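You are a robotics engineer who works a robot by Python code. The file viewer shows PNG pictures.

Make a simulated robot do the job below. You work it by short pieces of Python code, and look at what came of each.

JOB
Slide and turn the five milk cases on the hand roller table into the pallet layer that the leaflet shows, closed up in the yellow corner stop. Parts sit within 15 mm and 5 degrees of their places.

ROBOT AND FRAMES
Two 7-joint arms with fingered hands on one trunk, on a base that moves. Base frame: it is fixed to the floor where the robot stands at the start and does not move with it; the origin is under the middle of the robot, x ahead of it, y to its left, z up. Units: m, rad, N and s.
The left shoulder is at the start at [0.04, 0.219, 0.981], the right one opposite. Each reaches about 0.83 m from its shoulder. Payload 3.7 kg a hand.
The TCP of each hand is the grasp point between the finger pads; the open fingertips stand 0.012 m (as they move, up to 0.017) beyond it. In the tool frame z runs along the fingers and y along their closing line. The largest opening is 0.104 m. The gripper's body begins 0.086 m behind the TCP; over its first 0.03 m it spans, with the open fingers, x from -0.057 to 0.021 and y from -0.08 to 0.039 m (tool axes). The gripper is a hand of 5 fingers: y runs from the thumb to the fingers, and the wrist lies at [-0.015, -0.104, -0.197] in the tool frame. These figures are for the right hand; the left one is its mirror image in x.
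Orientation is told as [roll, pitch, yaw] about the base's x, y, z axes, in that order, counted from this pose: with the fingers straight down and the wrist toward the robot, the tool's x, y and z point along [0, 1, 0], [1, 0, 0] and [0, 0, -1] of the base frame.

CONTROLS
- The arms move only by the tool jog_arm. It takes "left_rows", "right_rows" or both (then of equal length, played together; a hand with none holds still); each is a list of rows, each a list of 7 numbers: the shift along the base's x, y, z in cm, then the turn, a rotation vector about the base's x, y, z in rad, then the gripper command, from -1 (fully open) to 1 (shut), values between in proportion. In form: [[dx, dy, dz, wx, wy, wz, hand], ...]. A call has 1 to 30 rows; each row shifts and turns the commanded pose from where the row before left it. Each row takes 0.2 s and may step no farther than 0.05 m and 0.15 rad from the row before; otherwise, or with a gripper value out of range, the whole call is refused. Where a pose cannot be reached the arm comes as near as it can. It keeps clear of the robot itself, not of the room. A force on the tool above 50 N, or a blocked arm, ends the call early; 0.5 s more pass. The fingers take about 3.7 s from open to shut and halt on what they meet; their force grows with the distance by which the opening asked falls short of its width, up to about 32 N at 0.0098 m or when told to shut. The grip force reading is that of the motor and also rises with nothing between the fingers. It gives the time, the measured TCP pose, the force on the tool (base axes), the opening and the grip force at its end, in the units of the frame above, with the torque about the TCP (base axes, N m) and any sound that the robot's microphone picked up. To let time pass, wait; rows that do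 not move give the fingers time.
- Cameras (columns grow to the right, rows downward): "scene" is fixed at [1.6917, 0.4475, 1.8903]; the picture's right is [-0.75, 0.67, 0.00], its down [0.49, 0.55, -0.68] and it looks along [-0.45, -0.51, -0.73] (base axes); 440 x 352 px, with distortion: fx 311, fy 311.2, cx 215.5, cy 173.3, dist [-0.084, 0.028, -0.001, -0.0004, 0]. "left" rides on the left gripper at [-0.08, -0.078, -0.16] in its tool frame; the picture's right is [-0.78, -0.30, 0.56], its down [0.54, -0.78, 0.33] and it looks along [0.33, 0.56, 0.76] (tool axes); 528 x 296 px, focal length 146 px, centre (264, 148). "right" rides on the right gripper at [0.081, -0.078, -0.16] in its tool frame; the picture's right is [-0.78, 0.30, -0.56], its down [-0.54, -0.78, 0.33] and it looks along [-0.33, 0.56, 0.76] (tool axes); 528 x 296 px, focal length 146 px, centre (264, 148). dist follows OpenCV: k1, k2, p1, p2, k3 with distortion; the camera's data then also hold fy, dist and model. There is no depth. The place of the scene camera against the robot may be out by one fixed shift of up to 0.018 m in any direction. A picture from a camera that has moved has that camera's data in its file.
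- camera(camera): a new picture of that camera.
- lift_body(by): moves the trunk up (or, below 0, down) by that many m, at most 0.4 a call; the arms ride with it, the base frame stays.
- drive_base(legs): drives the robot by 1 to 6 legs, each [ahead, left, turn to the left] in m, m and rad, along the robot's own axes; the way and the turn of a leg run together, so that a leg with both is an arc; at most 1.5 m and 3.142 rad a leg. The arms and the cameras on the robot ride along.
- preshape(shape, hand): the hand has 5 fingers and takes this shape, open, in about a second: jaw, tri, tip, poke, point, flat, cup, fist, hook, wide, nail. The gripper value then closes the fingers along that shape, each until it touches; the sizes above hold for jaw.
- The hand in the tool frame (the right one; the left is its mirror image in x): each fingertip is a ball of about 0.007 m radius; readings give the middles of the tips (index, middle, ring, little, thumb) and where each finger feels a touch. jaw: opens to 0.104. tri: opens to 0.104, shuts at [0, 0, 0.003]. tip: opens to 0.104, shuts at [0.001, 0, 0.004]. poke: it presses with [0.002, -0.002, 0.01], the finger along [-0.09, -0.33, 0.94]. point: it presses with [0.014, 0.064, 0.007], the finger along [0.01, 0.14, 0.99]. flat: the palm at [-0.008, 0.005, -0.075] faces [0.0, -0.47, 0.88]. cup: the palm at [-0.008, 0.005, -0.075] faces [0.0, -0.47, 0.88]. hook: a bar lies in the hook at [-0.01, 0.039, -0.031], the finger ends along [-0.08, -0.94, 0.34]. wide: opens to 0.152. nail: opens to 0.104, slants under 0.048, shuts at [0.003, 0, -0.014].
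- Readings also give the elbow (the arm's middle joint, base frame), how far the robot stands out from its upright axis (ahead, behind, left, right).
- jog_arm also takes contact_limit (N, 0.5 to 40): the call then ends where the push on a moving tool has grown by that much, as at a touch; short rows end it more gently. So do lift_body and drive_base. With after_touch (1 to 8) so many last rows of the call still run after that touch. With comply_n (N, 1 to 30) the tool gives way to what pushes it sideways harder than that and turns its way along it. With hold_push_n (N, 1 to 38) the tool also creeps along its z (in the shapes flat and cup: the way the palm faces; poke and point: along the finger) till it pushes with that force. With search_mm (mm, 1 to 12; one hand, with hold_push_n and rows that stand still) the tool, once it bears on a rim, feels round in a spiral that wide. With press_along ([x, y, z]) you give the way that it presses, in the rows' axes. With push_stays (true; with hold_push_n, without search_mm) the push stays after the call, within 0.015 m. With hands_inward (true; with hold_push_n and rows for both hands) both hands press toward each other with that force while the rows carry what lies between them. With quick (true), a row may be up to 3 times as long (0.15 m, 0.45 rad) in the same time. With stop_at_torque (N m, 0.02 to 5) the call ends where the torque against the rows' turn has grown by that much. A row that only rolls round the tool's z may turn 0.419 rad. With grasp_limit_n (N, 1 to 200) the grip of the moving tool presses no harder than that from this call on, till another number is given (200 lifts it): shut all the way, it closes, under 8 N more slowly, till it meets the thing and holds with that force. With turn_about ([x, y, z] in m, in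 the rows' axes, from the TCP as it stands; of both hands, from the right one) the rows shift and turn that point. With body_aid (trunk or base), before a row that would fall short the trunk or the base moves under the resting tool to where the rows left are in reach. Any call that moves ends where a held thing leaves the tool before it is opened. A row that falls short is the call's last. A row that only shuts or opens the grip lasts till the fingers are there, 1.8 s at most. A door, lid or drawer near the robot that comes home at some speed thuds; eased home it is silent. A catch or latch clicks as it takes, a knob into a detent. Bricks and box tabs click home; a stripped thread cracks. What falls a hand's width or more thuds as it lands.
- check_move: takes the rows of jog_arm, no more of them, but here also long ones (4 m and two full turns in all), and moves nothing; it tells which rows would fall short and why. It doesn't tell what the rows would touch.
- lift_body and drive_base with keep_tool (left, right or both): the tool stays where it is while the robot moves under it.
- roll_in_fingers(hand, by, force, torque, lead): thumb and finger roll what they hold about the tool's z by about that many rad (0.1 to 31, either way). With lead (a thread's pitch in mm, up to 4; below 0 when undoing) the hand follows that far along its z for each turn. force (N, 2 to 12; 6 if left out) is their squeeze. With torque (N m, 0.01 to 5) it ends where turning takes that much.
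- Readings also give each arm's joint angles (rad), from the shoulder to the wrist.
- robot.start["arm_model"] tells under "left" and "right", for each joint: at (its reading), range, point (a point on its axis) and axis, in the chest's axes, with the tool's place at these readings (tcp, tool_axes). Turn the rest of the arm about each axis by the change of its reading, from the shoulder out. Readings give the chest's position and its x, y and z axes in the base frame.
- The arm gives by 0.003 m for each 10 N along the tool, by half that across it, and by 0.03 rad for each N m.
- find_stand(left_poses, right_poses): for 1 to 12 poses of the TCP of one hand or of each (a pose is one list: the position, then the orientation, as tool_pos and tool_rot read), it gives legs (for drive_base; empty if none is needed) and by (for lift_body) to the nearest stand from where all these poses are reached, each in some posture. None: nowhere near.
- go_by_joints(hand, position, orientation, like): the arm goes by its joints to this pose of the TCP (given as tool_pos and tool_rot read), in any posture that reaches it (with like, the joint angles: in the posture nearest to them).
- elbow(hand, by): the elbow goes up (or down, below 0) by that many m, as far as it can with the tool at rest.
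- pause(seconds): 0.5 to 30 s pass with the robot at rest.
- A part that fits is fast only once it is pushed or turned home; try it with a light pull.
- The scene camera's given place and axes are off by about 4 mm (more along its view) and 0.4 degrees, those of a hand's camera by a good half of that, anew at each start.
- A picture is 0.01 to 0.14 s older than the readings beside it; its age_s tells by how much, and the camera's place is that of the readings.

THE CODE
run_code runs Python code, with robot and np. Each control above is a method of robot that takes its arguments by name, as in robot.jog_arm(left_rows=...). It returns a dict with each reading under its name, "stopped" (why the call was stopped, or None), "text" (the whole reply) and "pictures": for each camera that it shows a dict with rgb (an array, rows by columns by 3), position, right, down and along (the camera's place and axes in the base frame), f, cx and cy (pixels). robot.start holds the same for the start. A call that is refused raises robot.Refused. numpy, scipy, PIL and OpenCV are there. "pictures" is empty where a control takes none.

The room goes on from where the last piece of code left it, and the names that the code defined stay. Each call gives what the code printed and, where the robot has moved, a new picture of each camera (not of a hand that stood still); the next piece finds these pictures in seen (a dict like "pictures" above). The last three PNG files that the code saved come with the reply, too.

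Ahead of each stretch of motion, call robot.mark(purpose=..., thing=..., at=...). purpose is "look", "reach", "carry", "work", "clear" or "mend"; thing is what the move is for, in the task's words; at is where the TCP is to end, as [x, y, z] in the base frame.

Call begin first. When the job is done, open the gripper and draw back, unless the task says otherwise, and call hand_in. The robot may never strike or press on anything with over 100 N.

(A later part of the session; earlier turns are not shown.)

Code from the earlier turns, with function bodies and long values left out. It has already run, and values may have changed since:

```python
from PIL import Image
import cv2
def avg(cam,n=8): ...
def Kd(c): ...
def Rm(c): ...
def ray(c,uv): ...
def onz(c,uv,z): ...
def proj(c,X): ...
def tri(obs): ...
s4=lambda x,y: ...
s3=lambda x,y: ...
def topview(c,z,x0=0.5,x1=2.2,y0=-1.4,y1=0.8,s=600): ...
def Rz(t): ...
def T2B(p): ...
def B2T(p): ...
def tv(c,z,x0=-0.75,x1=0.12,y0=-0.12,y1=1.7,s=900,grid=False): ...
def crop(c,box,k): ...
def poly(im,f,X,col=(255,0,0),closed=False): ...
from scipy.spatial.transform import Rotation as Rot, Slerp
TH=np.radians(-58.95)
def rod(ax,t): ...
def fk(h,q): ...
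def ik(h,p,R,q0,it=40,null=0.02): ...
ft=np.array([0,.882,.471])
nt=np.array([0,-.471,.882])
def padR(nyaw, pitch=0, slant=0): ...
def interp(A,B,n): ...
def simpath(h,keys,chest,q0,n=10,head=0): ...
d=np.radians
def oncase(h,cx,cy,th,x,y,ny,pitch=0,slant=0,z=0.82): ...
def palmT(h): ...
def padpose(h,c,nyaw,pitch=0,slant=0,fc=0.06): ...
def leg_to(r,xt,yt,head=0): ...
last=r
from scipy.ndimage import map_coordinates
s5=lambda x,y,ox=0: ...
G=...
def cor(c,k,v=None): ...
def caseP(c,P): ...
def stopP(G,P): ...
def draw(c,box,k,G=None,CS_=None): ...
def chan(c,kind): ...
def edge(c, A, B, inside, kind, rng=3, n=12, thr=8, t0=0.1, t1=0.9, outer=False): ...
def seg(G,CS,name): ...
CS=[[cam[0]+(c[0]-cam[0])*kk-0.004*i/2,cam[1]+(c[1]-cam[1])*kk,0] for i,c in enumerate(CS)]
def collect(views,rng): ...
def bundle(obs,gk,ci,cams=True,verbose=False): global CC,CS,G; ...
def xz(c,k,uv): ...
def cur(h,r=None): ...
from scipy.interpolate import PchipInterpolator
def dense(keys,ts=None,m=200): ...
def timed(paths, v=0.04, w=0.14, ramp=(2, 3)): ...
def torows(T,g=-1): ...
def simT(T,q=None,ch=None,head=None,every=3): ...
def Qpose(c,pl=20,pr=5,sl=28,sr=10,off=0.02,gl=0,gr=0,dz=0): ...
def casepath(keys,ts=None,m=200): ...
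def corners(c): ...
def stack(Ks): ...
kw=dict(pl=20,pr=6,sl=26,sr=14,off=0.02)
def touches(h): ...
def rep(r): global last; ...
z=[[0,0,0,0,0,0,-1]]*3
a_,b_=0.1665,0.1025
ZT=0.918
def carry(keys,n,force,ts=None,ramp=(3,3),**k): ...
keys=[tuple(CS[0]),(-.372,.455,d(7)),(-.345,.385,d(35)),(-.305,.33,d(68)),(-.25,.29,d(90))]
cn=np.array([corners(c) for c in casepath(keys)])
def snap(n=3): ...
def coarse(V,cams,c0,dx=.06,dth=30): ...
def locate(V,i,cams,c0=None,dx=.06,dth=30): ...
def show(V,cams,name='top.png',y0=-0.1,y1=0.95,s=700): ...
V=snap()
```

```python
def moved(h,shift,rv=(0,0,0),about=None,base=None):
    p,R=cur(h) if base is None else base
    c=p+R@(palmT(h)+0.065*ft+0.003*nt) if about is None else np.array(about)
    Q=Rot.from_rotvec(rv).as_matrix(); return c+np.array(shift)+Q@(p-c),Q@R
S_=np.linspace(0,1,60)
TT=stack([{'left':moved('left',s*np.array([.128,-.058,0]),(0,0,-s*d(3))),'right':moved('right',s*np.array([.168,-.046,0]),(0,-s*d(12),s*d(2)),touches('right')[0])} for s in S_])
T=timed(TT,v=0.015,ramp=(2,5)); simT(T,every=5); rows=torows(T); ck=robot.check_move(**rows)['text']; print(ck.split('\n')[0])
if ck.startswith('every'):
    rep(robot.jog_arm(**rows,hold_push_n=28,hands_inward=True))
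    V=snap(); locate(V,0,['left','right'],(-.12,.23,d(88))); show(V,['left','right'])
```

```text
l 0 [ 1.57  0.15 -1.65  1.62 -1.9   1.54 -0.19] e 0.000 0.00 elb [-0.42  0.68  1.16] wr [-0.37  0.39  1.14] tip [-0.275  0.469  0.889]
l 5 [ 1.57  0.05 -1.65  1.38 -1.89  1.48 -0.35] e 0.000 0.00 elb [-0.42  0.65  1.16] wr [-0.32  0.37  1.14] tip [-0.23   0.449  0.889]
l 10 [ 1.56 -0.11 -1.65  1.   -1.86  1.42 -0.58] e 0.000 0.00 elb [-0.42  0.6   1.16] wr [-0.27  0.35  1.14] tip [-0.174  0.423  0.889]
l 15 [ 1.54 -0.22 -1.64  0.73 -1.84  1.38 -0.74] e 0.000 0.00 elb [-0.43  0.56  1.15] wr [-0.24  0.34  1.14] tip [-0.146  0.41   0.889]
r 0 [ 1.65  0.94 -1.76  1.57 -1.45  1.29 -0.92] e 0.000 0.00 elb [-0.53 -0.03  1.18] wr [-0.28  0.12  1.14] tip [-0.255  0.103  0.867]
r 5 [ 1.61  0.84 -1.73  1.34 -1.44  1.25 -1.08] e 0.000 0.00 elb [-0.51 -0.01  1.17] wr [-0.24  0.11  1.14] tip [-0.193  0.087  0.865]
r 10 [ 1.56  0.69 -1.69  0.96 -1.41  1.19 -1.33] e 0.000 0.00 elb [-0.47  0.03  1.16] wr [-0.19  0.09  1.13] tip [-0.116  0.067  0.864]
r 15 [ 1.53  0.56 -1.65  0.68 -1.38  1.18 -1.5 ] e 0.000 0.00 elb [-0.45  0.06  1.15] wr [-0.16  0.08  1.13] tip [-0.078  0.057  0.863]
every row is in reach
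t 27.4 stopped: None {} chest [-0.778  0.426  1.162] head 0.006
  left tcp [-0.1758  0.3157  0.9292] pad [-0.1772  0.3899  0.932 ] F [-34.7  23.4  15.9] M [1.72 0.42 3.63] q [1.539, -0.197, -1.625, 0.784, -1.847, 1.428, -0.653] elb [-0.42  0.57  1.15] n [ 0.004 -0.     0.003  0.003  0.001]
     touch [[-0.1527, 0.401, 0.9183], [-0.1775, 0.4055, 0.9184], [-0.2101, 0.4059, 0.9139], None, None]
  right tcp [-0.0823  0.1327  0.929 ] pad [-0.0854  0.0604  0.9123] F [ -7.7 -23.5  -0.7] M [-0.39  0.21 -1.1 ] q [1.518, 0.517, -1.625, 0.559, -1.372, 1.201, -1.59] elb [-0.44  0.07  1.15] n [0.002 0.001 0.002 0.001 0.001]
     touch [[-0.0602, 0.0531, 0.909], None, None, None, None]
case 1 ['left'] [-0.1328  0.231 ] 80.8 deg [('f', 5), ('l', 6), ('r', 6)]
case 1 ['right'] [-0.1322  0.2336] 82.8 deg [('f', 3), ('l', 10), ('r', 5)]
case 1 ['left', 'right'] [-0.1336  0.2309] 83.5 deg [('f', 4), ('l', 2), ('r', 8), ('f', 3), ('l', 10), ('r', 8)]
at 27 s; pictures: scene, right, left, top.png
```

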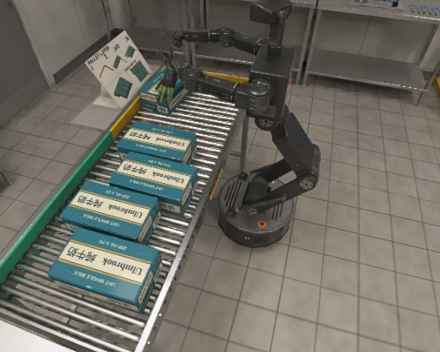

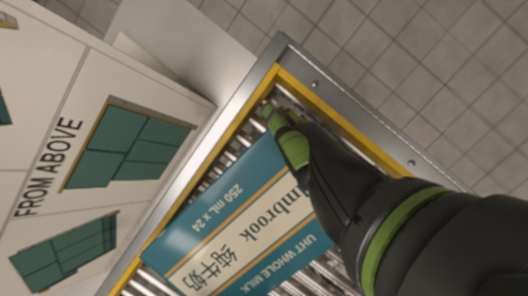

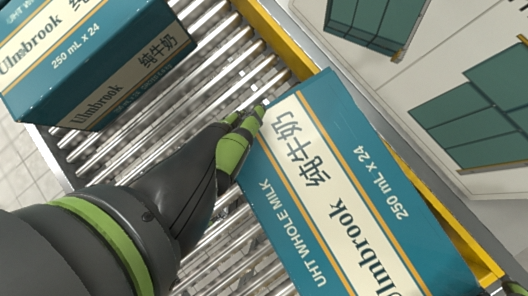

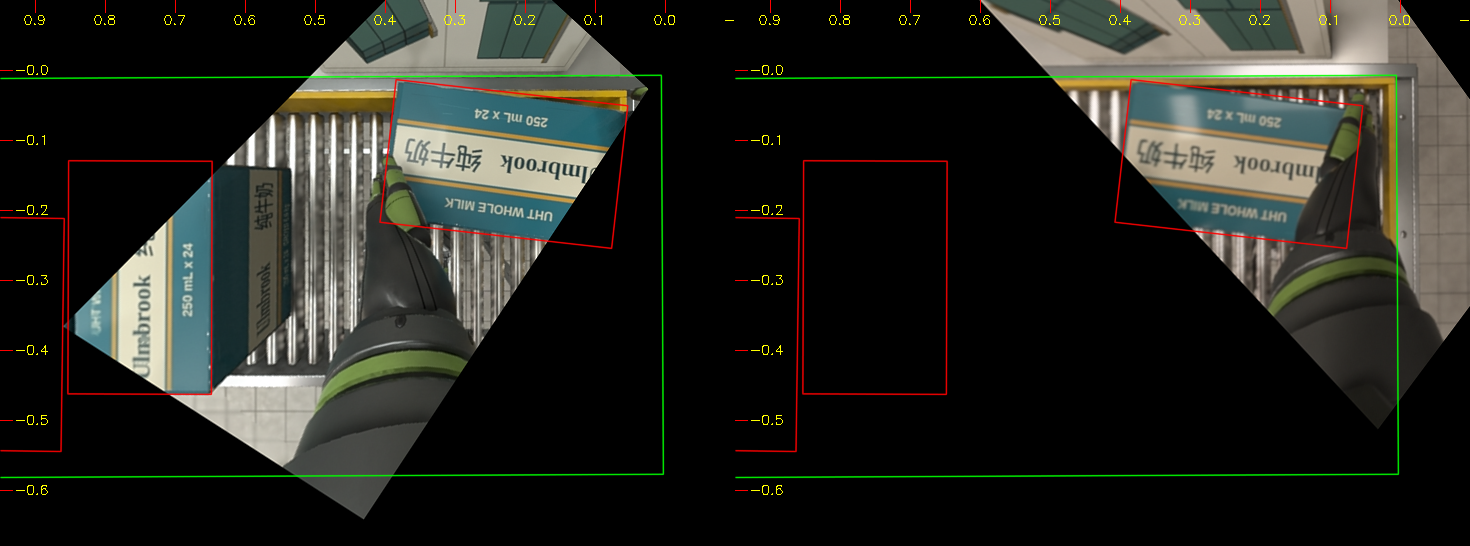

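```python
CS[0]=[-0.133,0.2315,d(82.5)]
def handpts(h):
    sg=1 if h=='right' else -1; pl=palmT(h)
    tips=np.array([[0.0113,0.093,-0.021],[-0.0095,0.1061,-0.02],[-0.0312,0.0974,-0.0232],[-0.0544,0.0765,-0.0362],[0.0415,0.0572,-0.0462]])*[sg,1,1]
    roots=[pl*[0,1,1]+[sg*x,0,0]+f_*ft+n_*nt for x,f_,n_ in[(.012,.025,-.005),(-.008,.03,-.007),(-.027,.025,-.007),(-.046,.015,-.005),(.02,-.04,0)]]
    return np.concatenate([np.linspace(r_,t_,8) for r_,t_ in zip(roots,tips)])
def boxdist(X,c):
    q=(X-[c[0],c[1],0])@Rz(c[2]); e=np.c_[np.abs(q[:,0])-a_,np.abs(q[:,1])-b_,q[:,2]-ZT]
    return np.linalg.norm(np.maximum(e,0),axis=1)+np.minimum(e.max(1),0)
def clear(T,cases=None):
    for h,(P_,R_) in T.items():
        o=[];w=[]
        for i in range(len(P_)):
            X=P_[i]+handpts(h)@R_[i].as_matrix().T
            cs=CS if cases is None else cases(i)
            o.append(min(boxdist(X,c).min() for c in cs)-.008)
            w.append(min(np.maximum(X[:,1]-.006,X[:,2]-.87).min(),np.maximum(-.009-X[:,0],X[:,2]-.87).min(),np.maximum(X[:,0]+.577,X[:,2]-.84).min(),X[:,2].min()-.806)-.008)
        print(h,'cases mm',np.round(np.array(o)*1000).astype(int).tolist(),'table mm',int(min(w)*1000))
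kR=[cur('right'),moved('right',(-.012,-.013,.006)),padpose('right',[-.14,.042,.93],d(85),d(-12),d(13),.065),padpose('right',[-.255,.048,.93],d(62),d(-5),d(11),.065),padpose('right',[-.288,.095,.925],d(25),0,d(10),.065),padpose('right',[-.262,.145,.918],d(-5),0,d(10),.065)]
l1=moved('left',(-.015,.014,0)); l2=moved('left',(-.015,.024,-.004))
ts=[0,.1,.35,.6,.8,1]
T=timed({'right':dense(kR,ts),'left':dense([cur('left'),l1,l2,l2],[0,.1,.35,1])},v=.035,ramp=(3,2)); clear(T); simT(T,every=6)
rows=torows(T); ck=robot.check_move(**rows)['text']; print(ck.split('\n')[0])
```

```text
right cases mm [-11, -5, 5, 12, 21, 24, 26, 26, 26, 23, 19, 16, 18, 21, 16, 11, 8, 6] table mm 13
left cases mm [-11, -7, -1, 5, 5, 5, 5, 5, 5, 5, 5, 5, 5, 5, 5, 5, 5, 5] table mm 73
r 0 [ 1.52  0.52 -1.62  0.55 -1.37  1.2  -1.6 ] e 0.000 0.00 elb [-0.45  0.07  1.15] wr [-0.16  0.06  1.13] tip [-0.073  0.045  0.866]
r 6 [ 1.62  1.02 -1.68  1.39 -1.43  1.27 -0.88] e 0.000 0.00 elb [-0.55 -0.05  1.17] wr [-0.27  0.04  1.15] tip [-0.236  0.031  0.882]
r 12 [ 1.66  1.05 -1.73  1.65 -1.58  1.23  0.17] e 0.000 0.00 elb [-0.56 -0.06  1.18] wr [-0.31  0.09  1.15] tip [-0.298  0.091  0.876]
r 17 [ 1.65  0.87 -1.75  1.58 -1.71  1.27  0.83] e 0.000 0.00 elb [-0.52 -0.02  1.18] wr [-0.28  0.15  1.14] tip [-0.273  0.147  0.869]
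l 0 [ 1.54 -0.21 -1.63  0.77 -1.85  1.43 -0.66] e 0.000 0.00 elb [-0.43  0.56  1.15] wr [-0.25  0.33  1.14] tip [-0.168  0.418  0.89 ]
l 6 [ 1.55 -0.08 -1.64  0.99 -1.86  1.44 -0.56] e 0.000 0.00 elb [-0.42  0.6   1.15] wr [-0.27  0.36  1.13] tip [-0.183  0.442  0.886]
l 12 [ 1.55 -0.08 -1.65  0.99 -1.85  1.44 -0.56] e 0.000 0.00 elb [-0.42  0.6   1.16] wr [-0.27  0.36  1.13] tip [-0.183  0.442  0.886]
l 17 [ 1.55 -0.08 -1.65  0.99 -1.85  1.44 -0.56] e 0.000 0.00 elb [-0.42  0.6   1.16] wr [-0.27  0.36  1.13] tip [-0.183  0.442  0.886]
every row is in reach
at 27 s; pictures: scene
```

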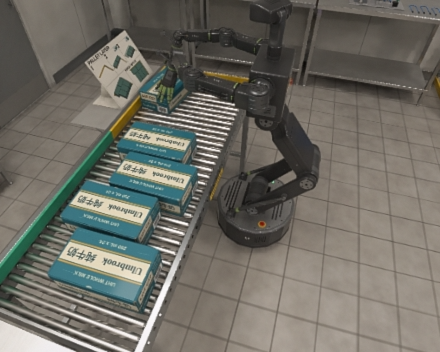

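```python
robot.mark(purpose='reach',thing='first milk case',at=T2B(kR[-1][0]).tolist())
rep(robot.jog_arm(**rows))
def off(T):
    for h in T: print(h,'off plan',(cur(h)[0]-T[h][0][-1]).round(4),np.degrees((Rot.from_matrix(cur(h)[1])*T[h][1][-1].inv()).as_rotvec()).round(1))
off(T); V=snap(); locate(V,0,['left','right']); show(V,['left','right'])
```

```text
t 32.0 stopped: None {} chest [-0.765  0.428  1.161] head 0.006
  left tcp [-0.1795  0.3281  0.9169] pad [-0.1714  0.4019  0.9147] F [0.4 0.  0.7] M [-0.02  0.   -0.01] q [1.522, -0.038, -1.62, 1.035, -1.864, 1.342, -0.663] elb [-0.42  0.62  1.15] n [0.001 0.001 0.001 0.001 0.001]
  right tcp [-0.185   0.1551  0.9394] pad [-0.2541  0.1655  0.9144] F [ 0.5  0.1 -0.5] M [-0.02 -0.02  0.02] q [1.665, 0.85, -1.765, 1.648, -1.765, 1.26, 0.887] elb [-0.5  -0.01  1.18] n [0.003 0.001 0.002 0.001 0.001]
right off plan [ 0.0076  0.0242 -0.0008] [-1.1 -2.1  2.7]
left off plan [ 0.0113 -0.0116 -0.0083] [-3.9 -0.9 -7.3]
case 1 ['left'] [-0.1306  0.2295] 82.1 deg [('f', 4), ('l', 11)]
case 1 ['right'] [-0.131   0.2302] 82.3 deg [('f', 4), ('n', 6), ('l', 7), ('r', 12)]
case 1 ['left', 'right'] [-0.1306  0.2299] 82.1 deg [('f', 4), ('l', 11), ('f', 4), ('n', 6), ('l', 7), ('r', 12)]
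at 32 s; pictures: scene, right, left, top.png
```

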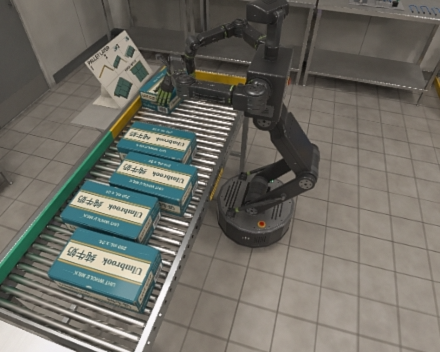

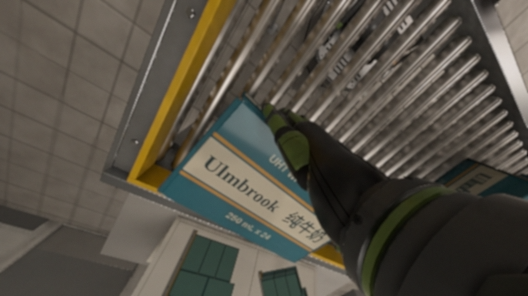

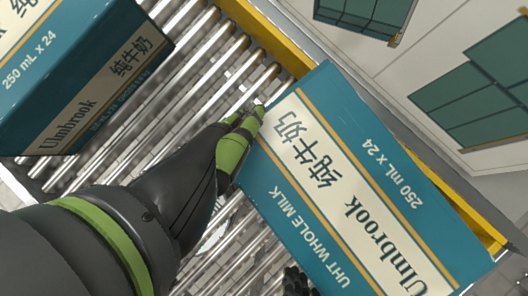

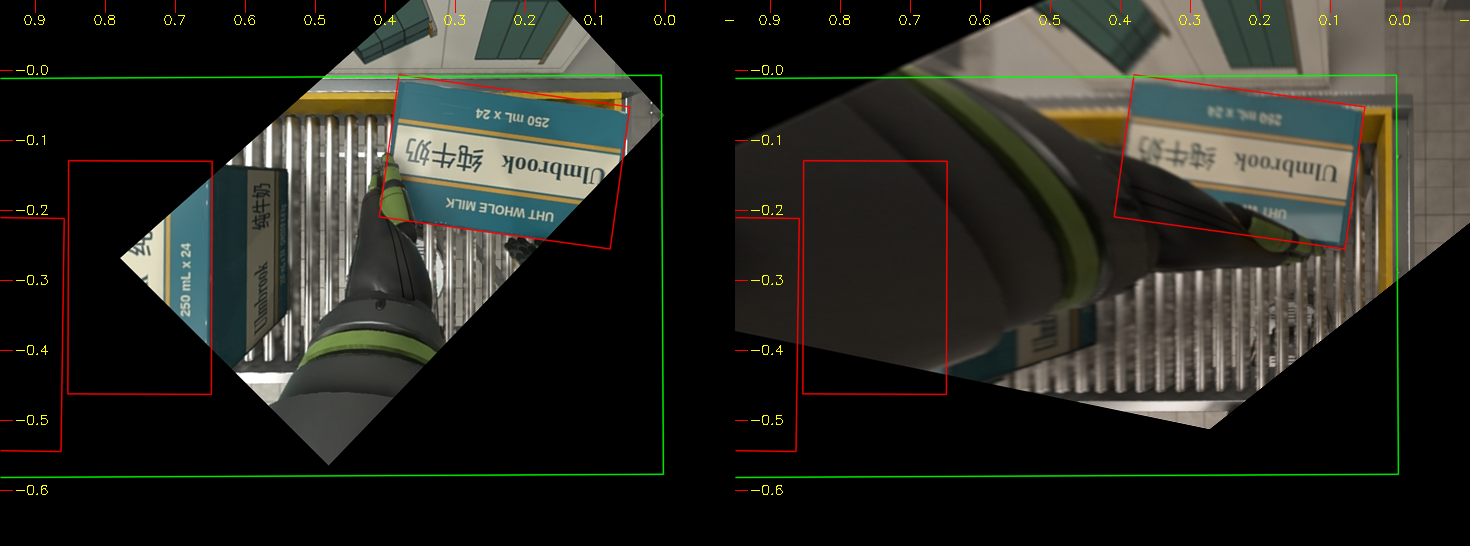

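```python
b_=0.1005; G['b']=b_
pR=padpose('right',[-.196,.15,.916],0,0,d(10),.065); pL=padpose('left',[-.14,.408,.916],d(-90),d(20),d(18),.065)
T=timed({'right':dense([cur('right'),pR]),'left':dense([cur('left'),pL])},v=.011,ramp=(1,3)); rows=torows(T)
robot.mark(purpose='work',thing='first milk case',at=T2B(pR[0]).tolist())
rep(robot.jog_arm(**rows)); off(T); CMD={'left':pL,'right':pR}
V=snap(); locate(V,0,['left','right'],(-.11,.225,d(90))); show(V,['left','right'])
```

```text
t 34.7 stopped: None {} chest [-0.771  0.426  1.161] head 0.006
  left tcp [-0.1448  0.336   0.929 ] pad [-0.1408  0.4091  0.9163] F [ 0.1  0.4 -0.3] M [ 0.02 -0.    0.  ] q [1.497, -0.017, -1.55, 0.908, -1.817, 1.241, -0.745] elb [-0.41  0.62  1.14] n [0.001 0.001 0.001 0.001 0.001]
  right tcp [-0.1369  0.1409  0.9365] pad [-0.2083  0.1475  0.917 ] F [-21.3  -1.    3.7] M [-0.22  0.96  0.56] q [1.625, 0.714, -1.724, 1.285, -1.625, 1.292, 0.572] elb [-0.48  0.02  1.17] n [ 0.001  0.003  0.003  0.001 -0.001]
     touch [[-0.2122, 0.1277, 0.9048], [-0.2118, 0.1497, 0.8678], [-0.2122, 0.172, 0.8773], [-0.212, 0.1946, 0.9029], [-0.2097, 0.0985, 0.9186]]
right off plan [-0.0113 -0.0011 -0.0017] [-0.6  2.2  0.9]
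left off plan [-0.0007  0.0011  0.0002] [ 0.1 -0.   0.1]
case 1 ['left'] [-0.1098  0.2257] 89.3 deg [('f', 4), ('n', 6), ('l', 12)]
case 1 ['right'] [-0.1113  0.2287] 89.5 deg [('n', 6), ('r', 12)]
case 1 ['left', 'right'] [-0.1099  0.2284] 89.3 deg [('f', 3), ('n', 6), ('l', 12), ('n', 6), ('l', 4), ('r', 12)]
at 35 s; pictures: scene, right, left, top.png
```

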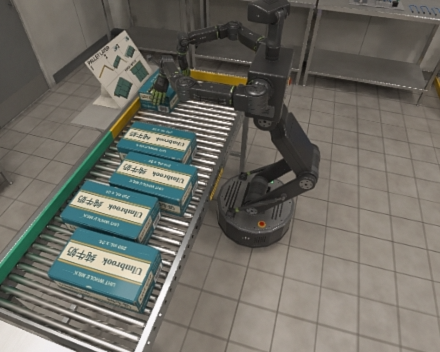

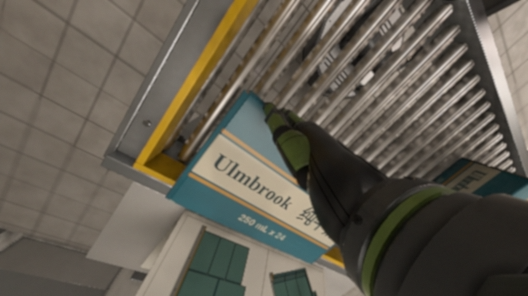

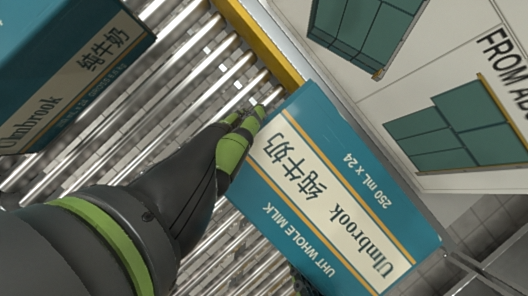

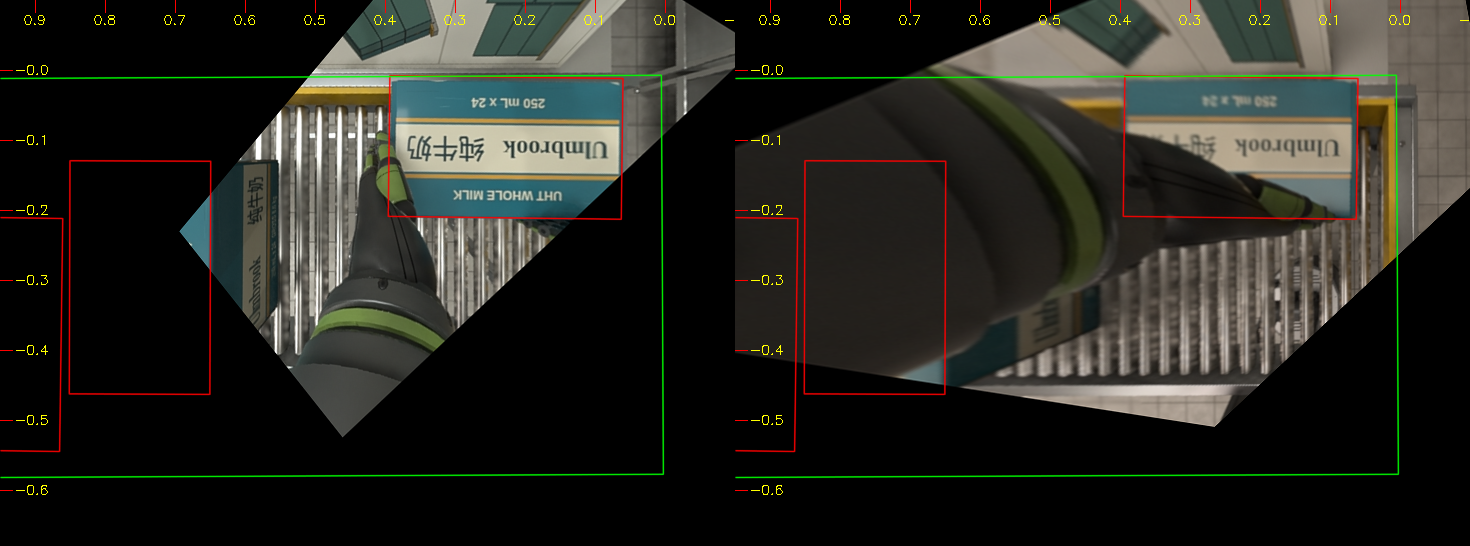

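```python
def go(keys,ts=None,v=.04,w=.14,ramp=(2,3),run=True,**k):
    T=timed({h:dense([CMD[h]]+keys[h],ts.get(h) if isinstance(ts,dict) else ts) for h in keys},v=v,w=w,ramp=ramp)
    if run: play(T,**k)
    return T
def play(T,**k):
    r=robot.jog_arm(**torows(T),**k); rep(r); off(T)
    for h in T: CMD[h]=(T[h][0][-1],T[h][1][-1].as_matrix()) if r['stopped'] is None else cur(h)
    return r
def pad(h,x,y,z,yaw,pitch=0,slant=10): return padpose(h,[x,y,z],d(yaw),d(pitch),d(slant),.065)
T=go({'right':[pad('right',-.191,.15,.916,0)],'left':[pad('left',-.14,.399,.916,-90,20,17)]},v=.01,ramp=(0,1))
```

```text
t 36.4 stopped: None {} chest [-0.771  0.427  1.161] head 0.006
  left tcp [-0.1435  0.3261  0.9302] pad [-0.139   0.3989  0.9162] F [-0.3 -0.2  0.1] M [0.04 0.05 0.02] q [1.492, -0.049, -1.539, 0.855, -1.806, 1.23, -0.773] elb [-0.42  0.62  1.14] n [0.001 0.001 0.001 0.001 0.001]
  right tcp [-0.1336  0.1403  0.9364] pad [-0.205   0.1471  0.9169] F [-22.2  -0.5   2.6] M [-0.18  0.91  0.72] q [1.623, 0.7, -1.723, 1.257, -1.625, 1.29, 0.564] elb [-0.47  0.02  1.17] n [ 0.001  0.002  0.002 -0.001 -0.   ]
     touch [[-0.2102, 0.1265, 0.879], None, [-0.2105, 0.1705, 0.8771], [-0.2107, 0.1934, 0.9015], [-0.2054, 0.0981, 0.9182]]
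right off plan [-0.0131 -0.0017 -0.0018] [-0.7  2.3  0.8]
left off plan [ 0.0006 -0.0001  0.0001] [ 0.1  0.1 -0.3]
at 36 s; pictures: scene, right, left
```

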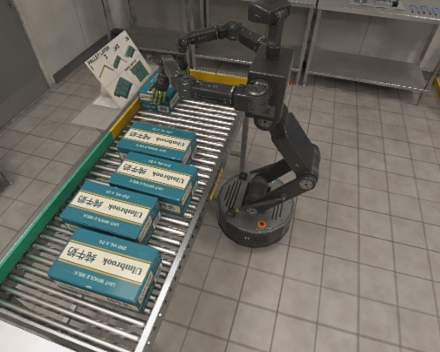

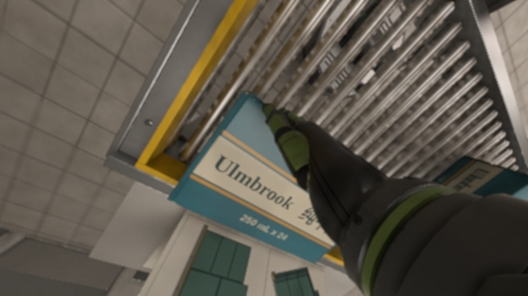

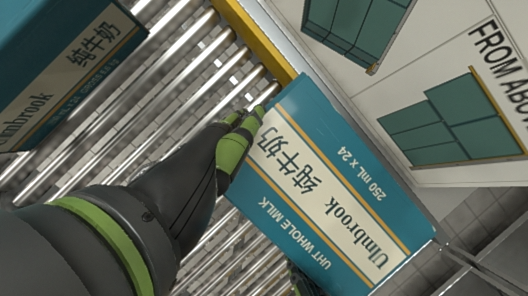

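```python
CS[0]=[-0.109,0.2275,d(90)]
kk={'right':[pad('right',-.235,.16,.92,2,0),pad('right',-.35,.38,.93,50,12),pad('right',-.396,.615,.908,90,18)],
    'left':[pad('left',-.14,.397,.916,-90,20,16),pad('left',-.14,.36,.916,-90,20,13),pad('left',-.14,.328,.916,-90,20,10)]}
T=go(kk,ts=[0,.12,.55,1],v=.035,ramp=(2,4),run=False); clear(T); simT(T,every=9)
ck=robot.check_move(**torows(T))['text']; print(ck.split('\n')[0])
if ck.startswith('every'):
    robot.mark(purpose='work',thing='first milk case',at=T2B(kk['left'][-1][0]).tolist())
    play(T); V=snap(); locate(V,0,['left'],(-.11,.175,d(90))); locate(V,1,['right'],dx=.02,dth=5); show(V,['left','right'])
```

```text
right cases mm [-24, -13, 9, 34, 49, 60, 68, 75, 81, 86, 91, 96, 102, 108, 121, 137, 111, 85, 63, 46, 35, 28] table mm 47
left cases mm [-2, -2, -3, -6, -9, -13, -18, -21, -26, -29, -34, -38, -39, -40, -44, -48, -52, -55, -56, -56, -56, -57] table mm 55
r 0 [ 1.61  0.69 -1.72  1.23 -1.64  1.25  0.57] e 0.000 0.00 elb [-0.47  0.03  1.17] wr [-0.21  0.16  1.14] tip [-0.201  0.152  0.867]
r 9 [ 1.61  0.67 -1.65  1.81 -1.53  1.2   0.51] e 0.000 0.00 elb [-0.47  0.03  1.17] wr [-0.33  0.29  1.15] tip [-0.346  0.326  0.881]
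r 18 [ 1.5  -0.12 -1.58  1.23 -1.32  1.32 -0.06] e 0.000 0.00 elb [-0.42  0.27  1.14] wr [-0.34  0.55  1.13] tip [-0.411  0.569  0.868]
r 21 [ 1.48 -0.27 -1.57  1.02 -1.3   1.36 -0.22] e 0.000 0.00 elb [-0.43  0.32  1.14] wr [-0.33  0.59  1.13] tip [-0.414  0.606  0.862]
l 0 [ 1.49 -0.05 -1.54  0.86 -1.81  1.23 -0.76] e 0.000 0.00 elb [-0.42  0.61  1.14] wr [-0.22  0.4   1.13] tip [-0.125  0.415  0.871]
l 9 [ 1.48 -0.12 -1.52  0.78 -1.79  1.19 -0.77] e 0.000 0.00 elb [-0.42  0.59  1.14] wr [-0.22  0.38  1.13] tip [-0.125  0.382  0.87 ]
l 18 [ 1.48 -0.22 -1.5   0.65 -1.77  1.14 -0.8 ] e 0.000 0.00 elb [-0.43  0.56  1.13] wr [-0.22  0.35  1.13] tip [-0.125  0.343  0.87 ]
l 21 [ 1.48 -0.23 -1.5   0.63 -1.76  1.14 -0.81] e 0.000 0.00 elb [-0.43  0.56  1.13] wr [-0.22  0.35  1.13] tip [-0.125  0.338  0.869]
left hand would fall short: row 14 (row 14: the arm would meet the other arm; short by 0.003 m and 0.0 rad; another posture of the arm reaches the last pose; with body_aid the robot looks for a place from which the rows are in reach)
at 36 s; pictures: scene
```

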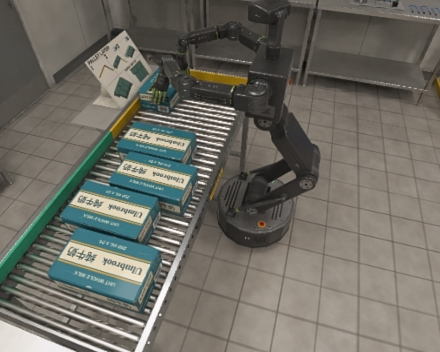

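```python
kk={'right':[pad('right',-.228,.152,.918,1,0),pad('right',-.30,.18,.925,18,5),pad('right',-.36,.22,.93,35,10)],
    'left':[pad('left',-.14,.397,.916,-90,20,16),pad('left',-.14,.36,.916,-90,20,13),pad('left',-.14,.328,.916,-90,20,10)]}
T=go(kk,ts=[0,.2,.6,1],v=.02,ramp=(2,4),run=False)
ck=robot.check_move(**torows(T))['text']; print(len(T['left'][0]),ck.split('\n')[0])
if ck.startswith('every'):
    robot.mark(purpose='work',thing='first milk case',at=T2B(kk['left'][-1][0]).tolist())
    play(T); V=snap(); locate(V,0,['left','right'],(-.11,.175,d(90))); show(V,['left','right'])
```

```text
15 every row is in reach
t 39.7 stopped: None {} chest [-0.768  0.428  1.163] head 0.006
  left tcp [-0.1396  0.261   0.9363] pad [-0.1355  0.3318  0.9143] F [-0.1  4.9 -0.3] M [0.26 0.06 0.  ] q [1.475, -0.216, -1.496, 0.651, -1.782, 1.143, -0.798] elb [-0.43  0.56  1.14] n [-0.002  0.001  0.001 -0.001  0.001]
     touch [[-0.1038, 0.3363, 0.886], [-0.1199, 0.3372, 0.8669], [-0.1457, 0.3367, 0.869], [-0.1746, 0.337, 0.8843], None]
  right tcp [-0.295   0.249   0.9493] pad [-0.3603  0.22    0.9291] F [-0.1  0.2 -0.4] M [-0.   -0.02  0.05] q [1.616, 1.012, -1.656, 1.986, -1.515, 1.215, 0.407] elb [-0.54 -0.05  1.17] n [ 0.     0.     0.001  0.006 -0.   ]
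right off plan [-0.0003  0.0001 -0.001 ] [-0.2 -0.   0. ]
left off plan [ 0.0046  0.0035 -0.0025] [ 0.7 -0.1  0.1]
case 1 ['left'] [-0.1096  0.1706] 89.9 deg [('f', 2), ('n', 6), ('l', 11)]
case 1 ['right'] [-0.1073  0.1739] 90.0 deg [('f', 6), ('l', 4), ('r', 8)]
case 1 ['left', 'right'] [-0.1088  0.1733] 89.4 deg [('f', 3), ('n', 6), ('l', 11), ('f', 6), ('l', 3), ('r', 8)]
at 40 s; pictures: scene, right, left, top.png
```

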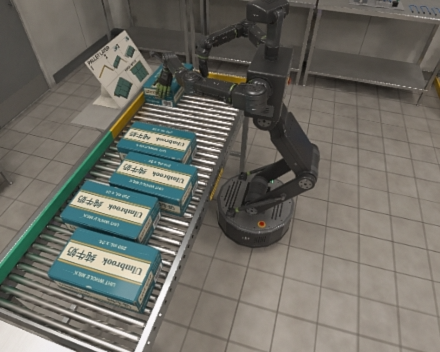

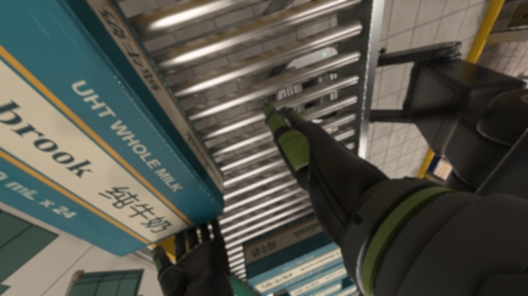

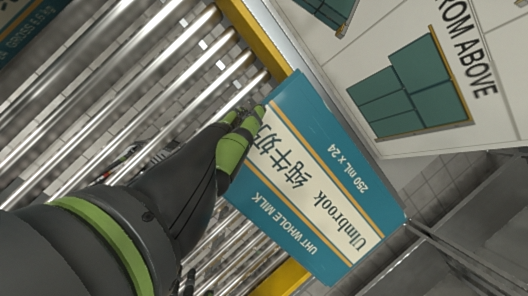

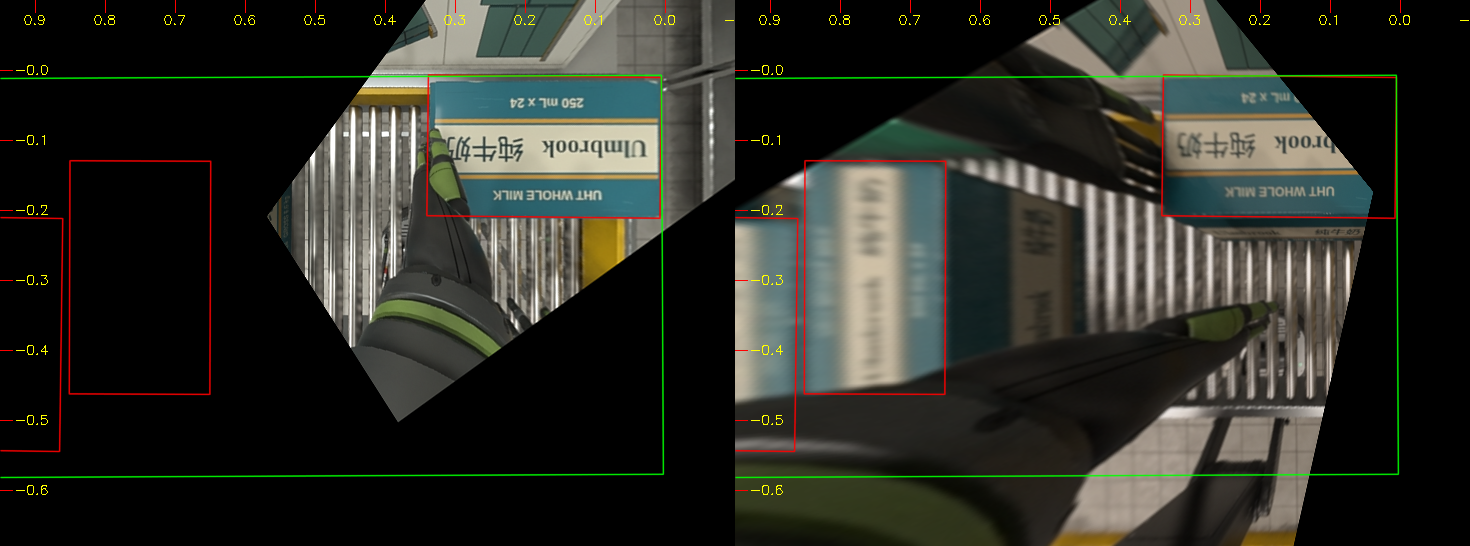

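```python
CS[0]=[-0.109,0.171,d(90)]
def armpts(h,q,ch,Rh):
    p,R,pts,_=fk(h,q); sg=1 if h=='right' else -1
    X=np.concatenate([np.linspace(pts[1],pts[3],10),np.linspace(pts[3],pts[5],10),np.linspace(pts[5],p+R@palmT(h),6),[p+R@[sg*.081,-.078,-.16]]])
    return X@Rh.T+ch
def sim2(T,q=None,ch=None,head=None,every=3):
    ch=B2T(last['chest position']) if ch is None else np.array(ch); Rh=Rz(last['robot x, y, heading'][2]-TH if head is None else head)
    q={h:np.array(last[h+'_joint angles'] if q is None else q[h]) for h in('left','right')}; n=len(list(T.values())[0][0])
    for i in range(n):
        s='';bad=False
        for h,(P_,R_) in T.items():
            q[h],e,er,pts=ik(h,Rh.T@(P_[i]-ch),Rh.T@R_[i].as_matrix(),q[h],it=12,null=0.005); bad|=e>.003
            s+=' %s %s e%.3f'%(h[0],np.round(q[h],1),e)
        A,B=[armpts(h,q[h],ch,Rh) for h in('left','right')]; D=np.linalg.norm(A[:,None]-B,axis=2)
        if i%every==0 or i==n-1 or bad or D.min()<.12: print(i,s,'arms %.3f'%D.min(),np.array(np.unravel_index(D.argmin(),D.shape)))
    return q
def Ppose(c,xl=.11,xr=-.105,pl=25,pr=25,sl=14,sr=10,gl=0,gr=0,zl=.91,zr=.905):
    cx,cy,th=c
    return {'left':padpose('left',Rz(th)@[xl,b_+gl,0]+[cx,cy,zl],th-np.pi/2,d(pl),d(sl),.065),
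            'right':padpose('right',Rz(th)@[xr,-b_-gr,0]+[cx,cy,zr],th+np.pi/2,d(pr),d(sr),.065)}
cp=casepath([(-.296,.725,0),(-.275,.665,d(-30)),(-.275,.60,d(-60)),(-.295,.565,d(-90))],m=10)
for by in(.43,.55):
    print(by); sim2(stack([Ppose(c) for c in [cp[0]]*2+list(cp)]),ch=[-.768,by,1.162],every=1)
```

```text
0.43
0  l [ 1.4  1.1 -1.5  1.4 -1.6  1.1 -1.4] e0.000 r [ 1.4 -0.3 -1.6  0.9 -1.2  1.4 -0.3] e0.000 arms 0.215 [24 26]
1  l [ 1.4  1.1 -1.5  1.4 -1.6  1.1 -1.4] e0.000 r [ 1.4 -0.3 -1.6  0.9 -1.2  1.4 -0.3] e0.000 arms 0.215 [24 26]
2  l [ 1.4  1.1 -1.5  1.4 -1.6  1.1 -1.4] e0.000 r [ 1.4 -0.3 -1.6  0.9 -1.2  1.4 -0.3] e0.000 arms 0.215 [24 26]
3  l [ 1.4  1.  -1.5  1.3 -1.5  1.1 -1.6] e0.000 r [ 1.5 -0.2 -1.6  1.  -1.2  1.3 -0. ] e0.000 arms 0.215 [24 26]
4  l [ 1.4  0.8 -1.4  1.2 -1.5  1.1 -1.7] e0.000 r [ 1.5 -0.2 -1.6  1.1 -1.3  1.2  0.2] e0.000 arms 0.215 [24 26]
5  l [ 1.4  0.7 -1.4  1.2 -1.4  1.2 -1.9] e0.000 r [ 1.5 -0.1 -1.6  1.3 -1.3  1.1  0.4] e0.000 arms 0.215 [24 26]
6  l [ 1.4  0.6 -1.4  1.1 -1.4  1.2 -2. ] e0.000 r [ 1.5 -0.1 -1.7  1.4 -1.4  1.   0.7] e0.000 arms 0.204 [15 22]
7  l [ 1.4  0.5 -1.4  1.  -1.4  1.3 -2.2] e0.000 r [ 1.6 -0.1 -1.7  1.4 -1.5  0.9  0.9] e0.000 arms 0.187 [15 22]
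8  l [ 1.4  0.4 -1.4  1.  -1.3  1.3 -2.3] e0.000 r [ 1.6 -0.1 -1.8  1.5 -1.6  0.9  1.2] e0.000 arms 0.166 [14 22]
9  l [ 1.4  0.4 -1.4  0.9 -1.3  1.4 -2.4] e0.000 r [ 1.6 -0.1 -1.8  1.5 -1.7  0.9  1.4] e0.000 arms 0.143 [13 22]
10  l [ 1.4  0.3 -1.4  0.9 -1.3  1.4 -2.5] e0.000 r [ 1.6 -0.2 -1.8  1.5 -1.7  0.9  1.7] e0.000 arms 0.123 [13 21]
11  l [ 1.4  0.3 -1.4  1.  -1.3  1.5 -2.6] e0.000 r [ 1.7 -0.2 -1.8  1.4 -1.8  0.9  1.9] e0.000 arms 0.105 [13 21]
0.55
0  l [ 1.4  0.9 -1.5  1.6 -1.8  1.1 -1. ] e0.000 r [ 1.5  0.1 -1.6  1.4 -1.2  1.4 -0.2] e0.000 arms 0.215 [24 26]
1  l [ 1.4  0.9 -1.5  1.6 -1.8  1.1 -1. ] e0.000 r [ 1.5  0.1 -1.6  1.4 -1.2  1.4 -0.2] e0.000 arms 0.215 [24 26]
2  l [ 1.4  0.9 -1.5  1.6 -1.8  1.1 -1. ] e0.000 r [ 1.5  0.1 -1.6  1.4 -1.2  1.4 -0.2] e0.000 arms 0.215 [24 26]
3  l [ 1.4  0.8 -1.5  1.5 -1.7  1.1 -1.2] e0.000 r [ 1.5  0.2 -1.6  1.5 -1.2  1.3 -0. ] e0.000 arms 0.215 [24 26]
4  l [ 1.4  0.7 -1.5  1.3 -1.6  1.1 -1.4] e0.000 r [ 1.5  0.2 -1.6  1.6 -1.3  1.2  0.2] e0.000 arms 0.215 [24 26]
5  l [ 1.4  0.5 -1.5  1.2 -1.5  1.1 -1.6] e0.000 r [ 1.5  0.2 -1.7  1.6 -1.3  1.1  0.4] e0.000 arms 0.215 [24 26]
6  l [ 1.4  0.4 -1.5  1.1 -1.5  1.2 -1.8] e0.000 r [ 1.5  0.3 -1.7  1.7 -1.4  1.   0.7] e0.000 arms 0.215 [24 26]
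7  l [ 1.4  0.3 -1.5  1.  -1.4  1.2 -2. ] e0.000 r [ 1.6  0.3 -1.7  1.8 -1.5  0.9  0.9] e0.000 arms 0.210 [16 22]
8  l [ 1.4  0.2 -1.4  0.9 -1.4  1.3 -2.2] e0.000 r [ 1.6  0.3 -1.8  1.8 -1.6  0.9  1.2] e0.000 arms 0.188 [15 22]
9  l [ 1.4  0.1 -1.4  0.7 -1.4  1.3 -2.3] e0.000 r [ 1.6  0.3 -1.8  1.8 -1.8  0.9  1.4] e0.000 arms 0.161 [14 22]
10  l [ 1.4 -0.  -1.4  0.7 -1.3  1.4 -2.5] e0.000 r [ 1.6  0.2 -1.8  1.9 -1.9  0.9  1.7] e0.000 arms 0.136 [13 22]
11  l [ 1.4 -0.1 -1.4  0.7 -1.3  1.5 -2.6] e0.000 r [ 1.6  0.2 -1.8  1.8 -2.   1.   1.9] e0.000 arms 0.113 [13 21]
at 40 s; pictures: none, as the robot has not moved
```

```python
c2=tuple(CS[1]); kP=dict(pl=22,pr=22,sl=12,sr=8)
st=Ppose(c2,xl=.153,gl=.012,gr=.085,zl=.918,**kP)
kk={'left':[pad('left',-.148,.365,.935,-90,20,11),pad('left',-.17,.57,1.005,-90,22,12),pad('left',-.155,.80,1.005,-90,22,12),pad('left',-.144,.868,.975,-90,22,12),st['left']],
    'right':[pad('right',-.37,.25,.93,42,12),st['right']]}
T=go(kk,ts={'left':[0,.1,.4,.68,.85,1],'right':[0,.3,1]},v=.045,ramp=(2,4),run=False); clear(T); sim2(T,every=5)
ck=robot.check_move(**torows(T))['text']; print(len(T['left'][0]),ck.split('\n')[0])
```

```text
left cases mm [-16, -3, 24, 64, 107, 145, 106, 68, 38, 33, 33, 33, 33, 27, 23, 20, 18, 13, 10, 7] table mm 55
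right cases mm [117, 117, 118, 119, 120, 122, 123, 124, 125, 125, 126, 127, 127, 136, 156, 151, 123, 101, 86, 77] table mm 45
0  l [ 1.5 -0.2 -1.5  0.7 -1.8  1.1 -0.8] e0.000 r [ 1.6  1.  -1.7  2.  -1.5  1.2  0.4] e0.000 arms 0.204 [23 25]
5  l [ 1.6  0.3 -1.5  1.4 -1.7  1.3 -0.7] e0.000 r [ 1.6  1.  -1.6  2.  -1.5  1.2  0.3] e0.000 arms 0.292 [25 25]
10  l [ 1.6  0.8 -1.4  1.4 -1.6  1.3 -1.1] e0.000 r [ 1.6  0.8 -1.6  1.9 -1.4  1.2  0.3] e0.000 arms 0.427 [25 25]
15  l [ 1.5  0.9 -1.4  1.  -1.5  1.3 -1.6] e0.000 r [ 1.5  0.2 -1.6  1.6 -1.3  1.3  0. ] e0.000 arms 0.417 [ 3 24]
19  l [ 1.4  0.9 -1.4  1.  -1.5  1.2 -1.6] e0.000 r [ 1.5 -0.1 -1.6  1.3 -1.3  1.3 -0.2] e0.000 arms 0.324 [24 26]
20 every row is in reach
at 40 s; pictures: scene
```

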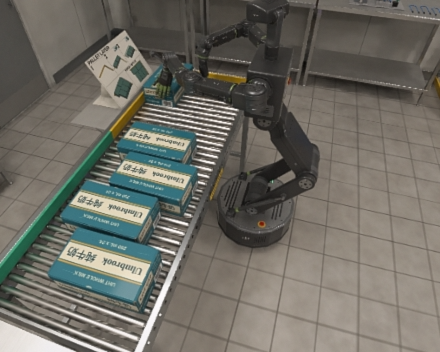

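```python
kk['left'][3]=pad('left',-.143,.871,.985,-90,22,12)
robot.mark(purpose='reach',thing='second milk case',at=T2B(st['left'][0]).tolist())
T=go(kk,ts={'left':[0,.1,.4,.68,.85,1],'right':[0,.3,1]},v=.043,ramp=(2,5))
V=snap(); locate(V,1,['left','right'],dx=.02,dth=5); locate(V,0,['left','right'],dx=.01,dth=3); show(V,['left','right'],y1=1.1)
```

```text
t 44.2 stopped: None {} chest [-0.766  0.432  1.162] head 0.006
  left tcp [-0.1437  0.7947  0.9363] pad [-0.1378  0.8659  0.9161] F [-0.6  0.5 -0.2] M [ 0.01 -0.01 -0.01] q [1.377, 0.899, -1.325, 1.007, -1.499, 1.22, -1.655] elb [-0.52  0.88  1.13] n [0.001 0.002 0.007 0.001 0.001]
  right tcp [-0.3844  0.6345  0.9238] pad [-0.4047  0.5657  0.9045] F [ 0.6 -0.5  0.8] M [ 0.02 -0.04 -0.01] q [1.464, -0.066, -1.576, 1.274, -1.251, 1.321, -0.173] elb [-0.42  0.25  1.13] n [ 0.     0.     0.001  0.006 -0.   ]
left off plan [ 0.0044  0.0032 -0.0019] [ 0.   0.1 -0.3]
right off plan [-0.0033  0.0001 -0.0004] [0.1 0.  0.1]
case 2 ['left'] [-0.298   0.7474] -0.3 deg [('f', 6), ('r', 7)]
case 2 ['right'] [-0.2974  0.7518] 0.4 deg [('n', 6), ('l', 10), ('r', 9)]
case 2 ['left', 'right'] [-0.2978  0.7495] -1.1 deg [('f', 6), ('r', 7), ('n', 6), ('l', 10), ('r', 7)]
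case 1 ['left'] [-0.101  0.167] 93.0 deg []
case 1 ['right'] [-0.101  0.167] 93.0 deg []
case 1 ['left', 'right'] [-0.101  0.167] 93.0 deg []
at 44 s; pictures: scene, right, left, top.png
```

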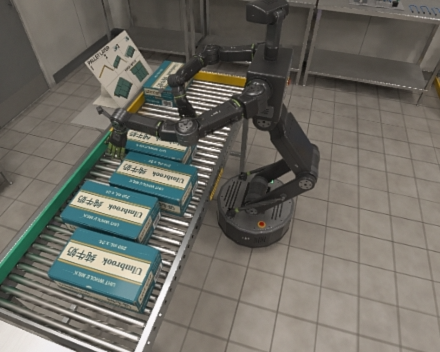

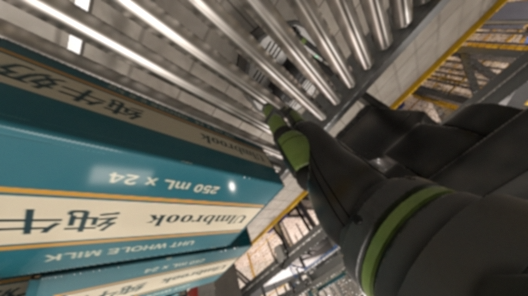

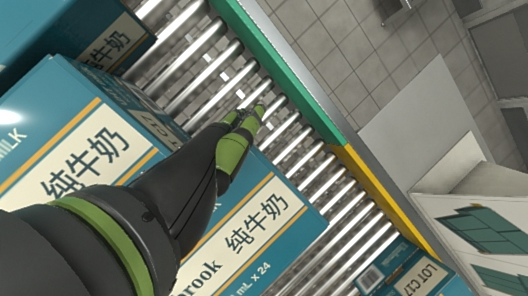

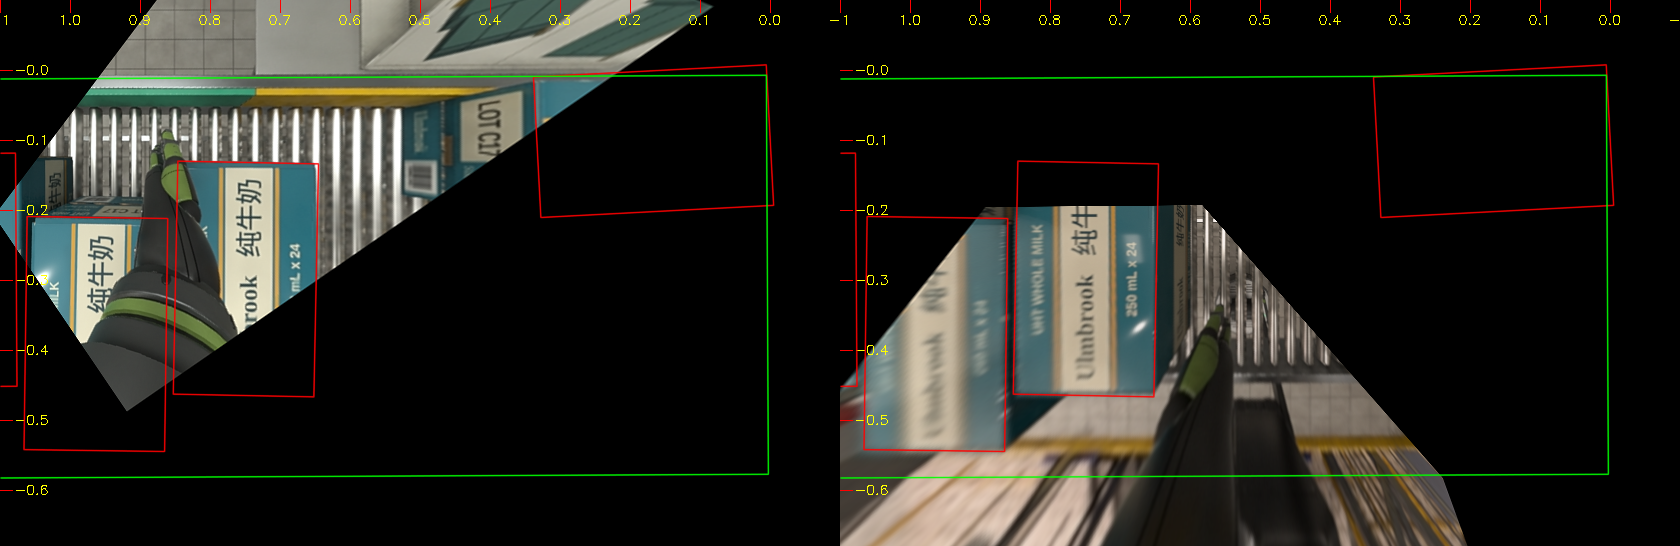

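```python
CS[0]=[-0.109,0.171,d(90)]; CS[1]=[-.297,.750,0]
# cy, angle, xl, gl, gr, zl
par=PchipInterpolator([0,.14,.26,.44,.72,1],np.array([[.751,0,.153,.012,.085,.918],[.718,0,.148,-.004,.058,.916],[.678,-2,.117,-.005,.024,.912],[.625,-17,.112,-.010,-.008,.91],[.59,-46,.112,-.012,-.012,.91],[.58,-75,.112,-.012,-.012,.91]]))(np.linspace(0,1,200))
Ks=[Ppose((c2[0],p[0],d(p[1])),xl=p[2],gl=p[3],gr=p[4],zl=p[5],**kP) for p in par]
cn=np.array([corners(np.array([c2[0],p[0],d(p[1])])) for p in par]); print('y range',cn[:,:,1].min(),cn[:,:,1].max())
T=timed(stack(Ks),v=.02,w=.085,ramp=(3,3)); print({h:np.abs(T[h][0][0]-CMD[h][0]).max() for h in T}); sim2(T,every=6)
ck=robot.check_move(**torows(T))['text']; print(len(T['left'][0]),ck.split('\n')[0])
```

```text
y range 0.3881297181140776 0.8515
{'left': np.float64(0.0007626511778834333), 'right': np.float64(0.00040615743195843157)}
0  l [ 1.4  0.9 -1.3  1.1 -1.5  1.2 -1.6] e0.000 r [ 1.5 -0.1 -1.6  1.3 -1.2  1.3 -0.2] e0.000 arms 0.324 [24 26]
6  l [ 1.4  1.  -1.4  1.4 -1.6  1.2 -1.3] e0.000 r [ 1.5 -0.  -1.6  1.3 -1.3  1.3 -0.2] e0.000 arms 0.253 [24 26]
12  l [ 1.4  0.8 -1.4  1.4 -1.6  1.2 -1.5] e0.000 r [ 1.5  0.  -1.6  1.5 -1.4  1.1  0.3] e0.000 arms 0.204 [23 26]
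18  l [ 1.4  0.5 -1.4  1.2 -1.4  1.3 -2. ] e0.000 r [ 1.6 -0.  -1.7  1.6 -1.6  1.   1. ] e0.000 arms 0.189 [15 22]
24  l [ 1.4  0.4 -1.4  1.1 -1.4  1.5 -2.3] e0.000 r [ 1.6 -0.2 -1.7  1.5 -1.8  1.   1.6] e0.000 arms 0.129 [13 22]
25  l [ 1.4  0.4 -1.4  1.1 -1.4  1.5 -2.3] e0.000 r [ 1.6 -0.2 -1.7  1.5 -1.8  1.   1.6] e0.000 arms 0.126 [13 22]
26 every row is in reach
at 44 s; pictures: scene
```

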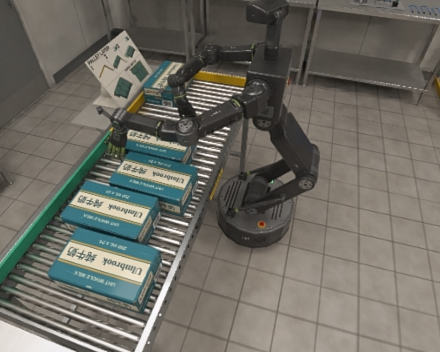

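```python
robot.mark(purpose='work',thing='second milk case',at=T2B(T['left'][0][-1]).tolist())
play(T); V=snap(); locate(V,1,['left','right'],(-.296,.58,d(-72))); show(V,['left','right'],y1=1.1)
```

```text
t 49.7 stopped: None {} chest [-0.768  0.43   1.161] head 0.006
  left tcp [-0.239   0.4844  0.9312] pad [-0.1682  0.4977  0.9132] F [21.   0.1 -3. ] M [ 0.04 -0.49 -0.3 ] q [1.41, 0.368, -1.381, 1.03, -1.377, 1.459, -2.386] elb [-0.43  0.74  1.12] n [ 0.001  0.003  0.    -0.001  0.001]
     touch [[-0.1562, 0.4665, 0.8859], None, None, [-0.1784, 0.5445, 0.9174], None]
  right tcp [-0.3504  0.6601  0.9227] pad [-0.4224  0.6622  0.9047] F [-21.9  -0.3   1.5] M [-0.04  0.22 -0.43] q [1.475, -0.178, -1.613, 1.485, -1.918, 1.147, 1.588] elb [-0.42  0.29  1.13] n [0.    0.    0.    0.003 0.001]
     touch [None, None, None, [-0.4306, 0.7121, 0.9076], [-0.4048, 0.6165, 0.917]]
left off plan [0.0126 0.0029 0.001 ] [-0.  -1.8  0.1]
right off plan [-0.0136  0.0033 -0.0015] [-0.2  1.  -0.4]
case 2 ['left'] [-0.2952  0.5903] -74.3 deg [('f', 6), ('r', 9)]
case 2 ['right'] [-0.2943  0.5911] -74.5 deg [('n', 6), ('l', 11), ('r', 6)]
case 2 ['left', 'right'] [-0.2947  0.5905] -74.5 deg [('f', 6), ('r', 9), ('n', 6), ('l', 11), ('r', 5)]
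at 50 s; pictures: scene, right, left, top.png
```

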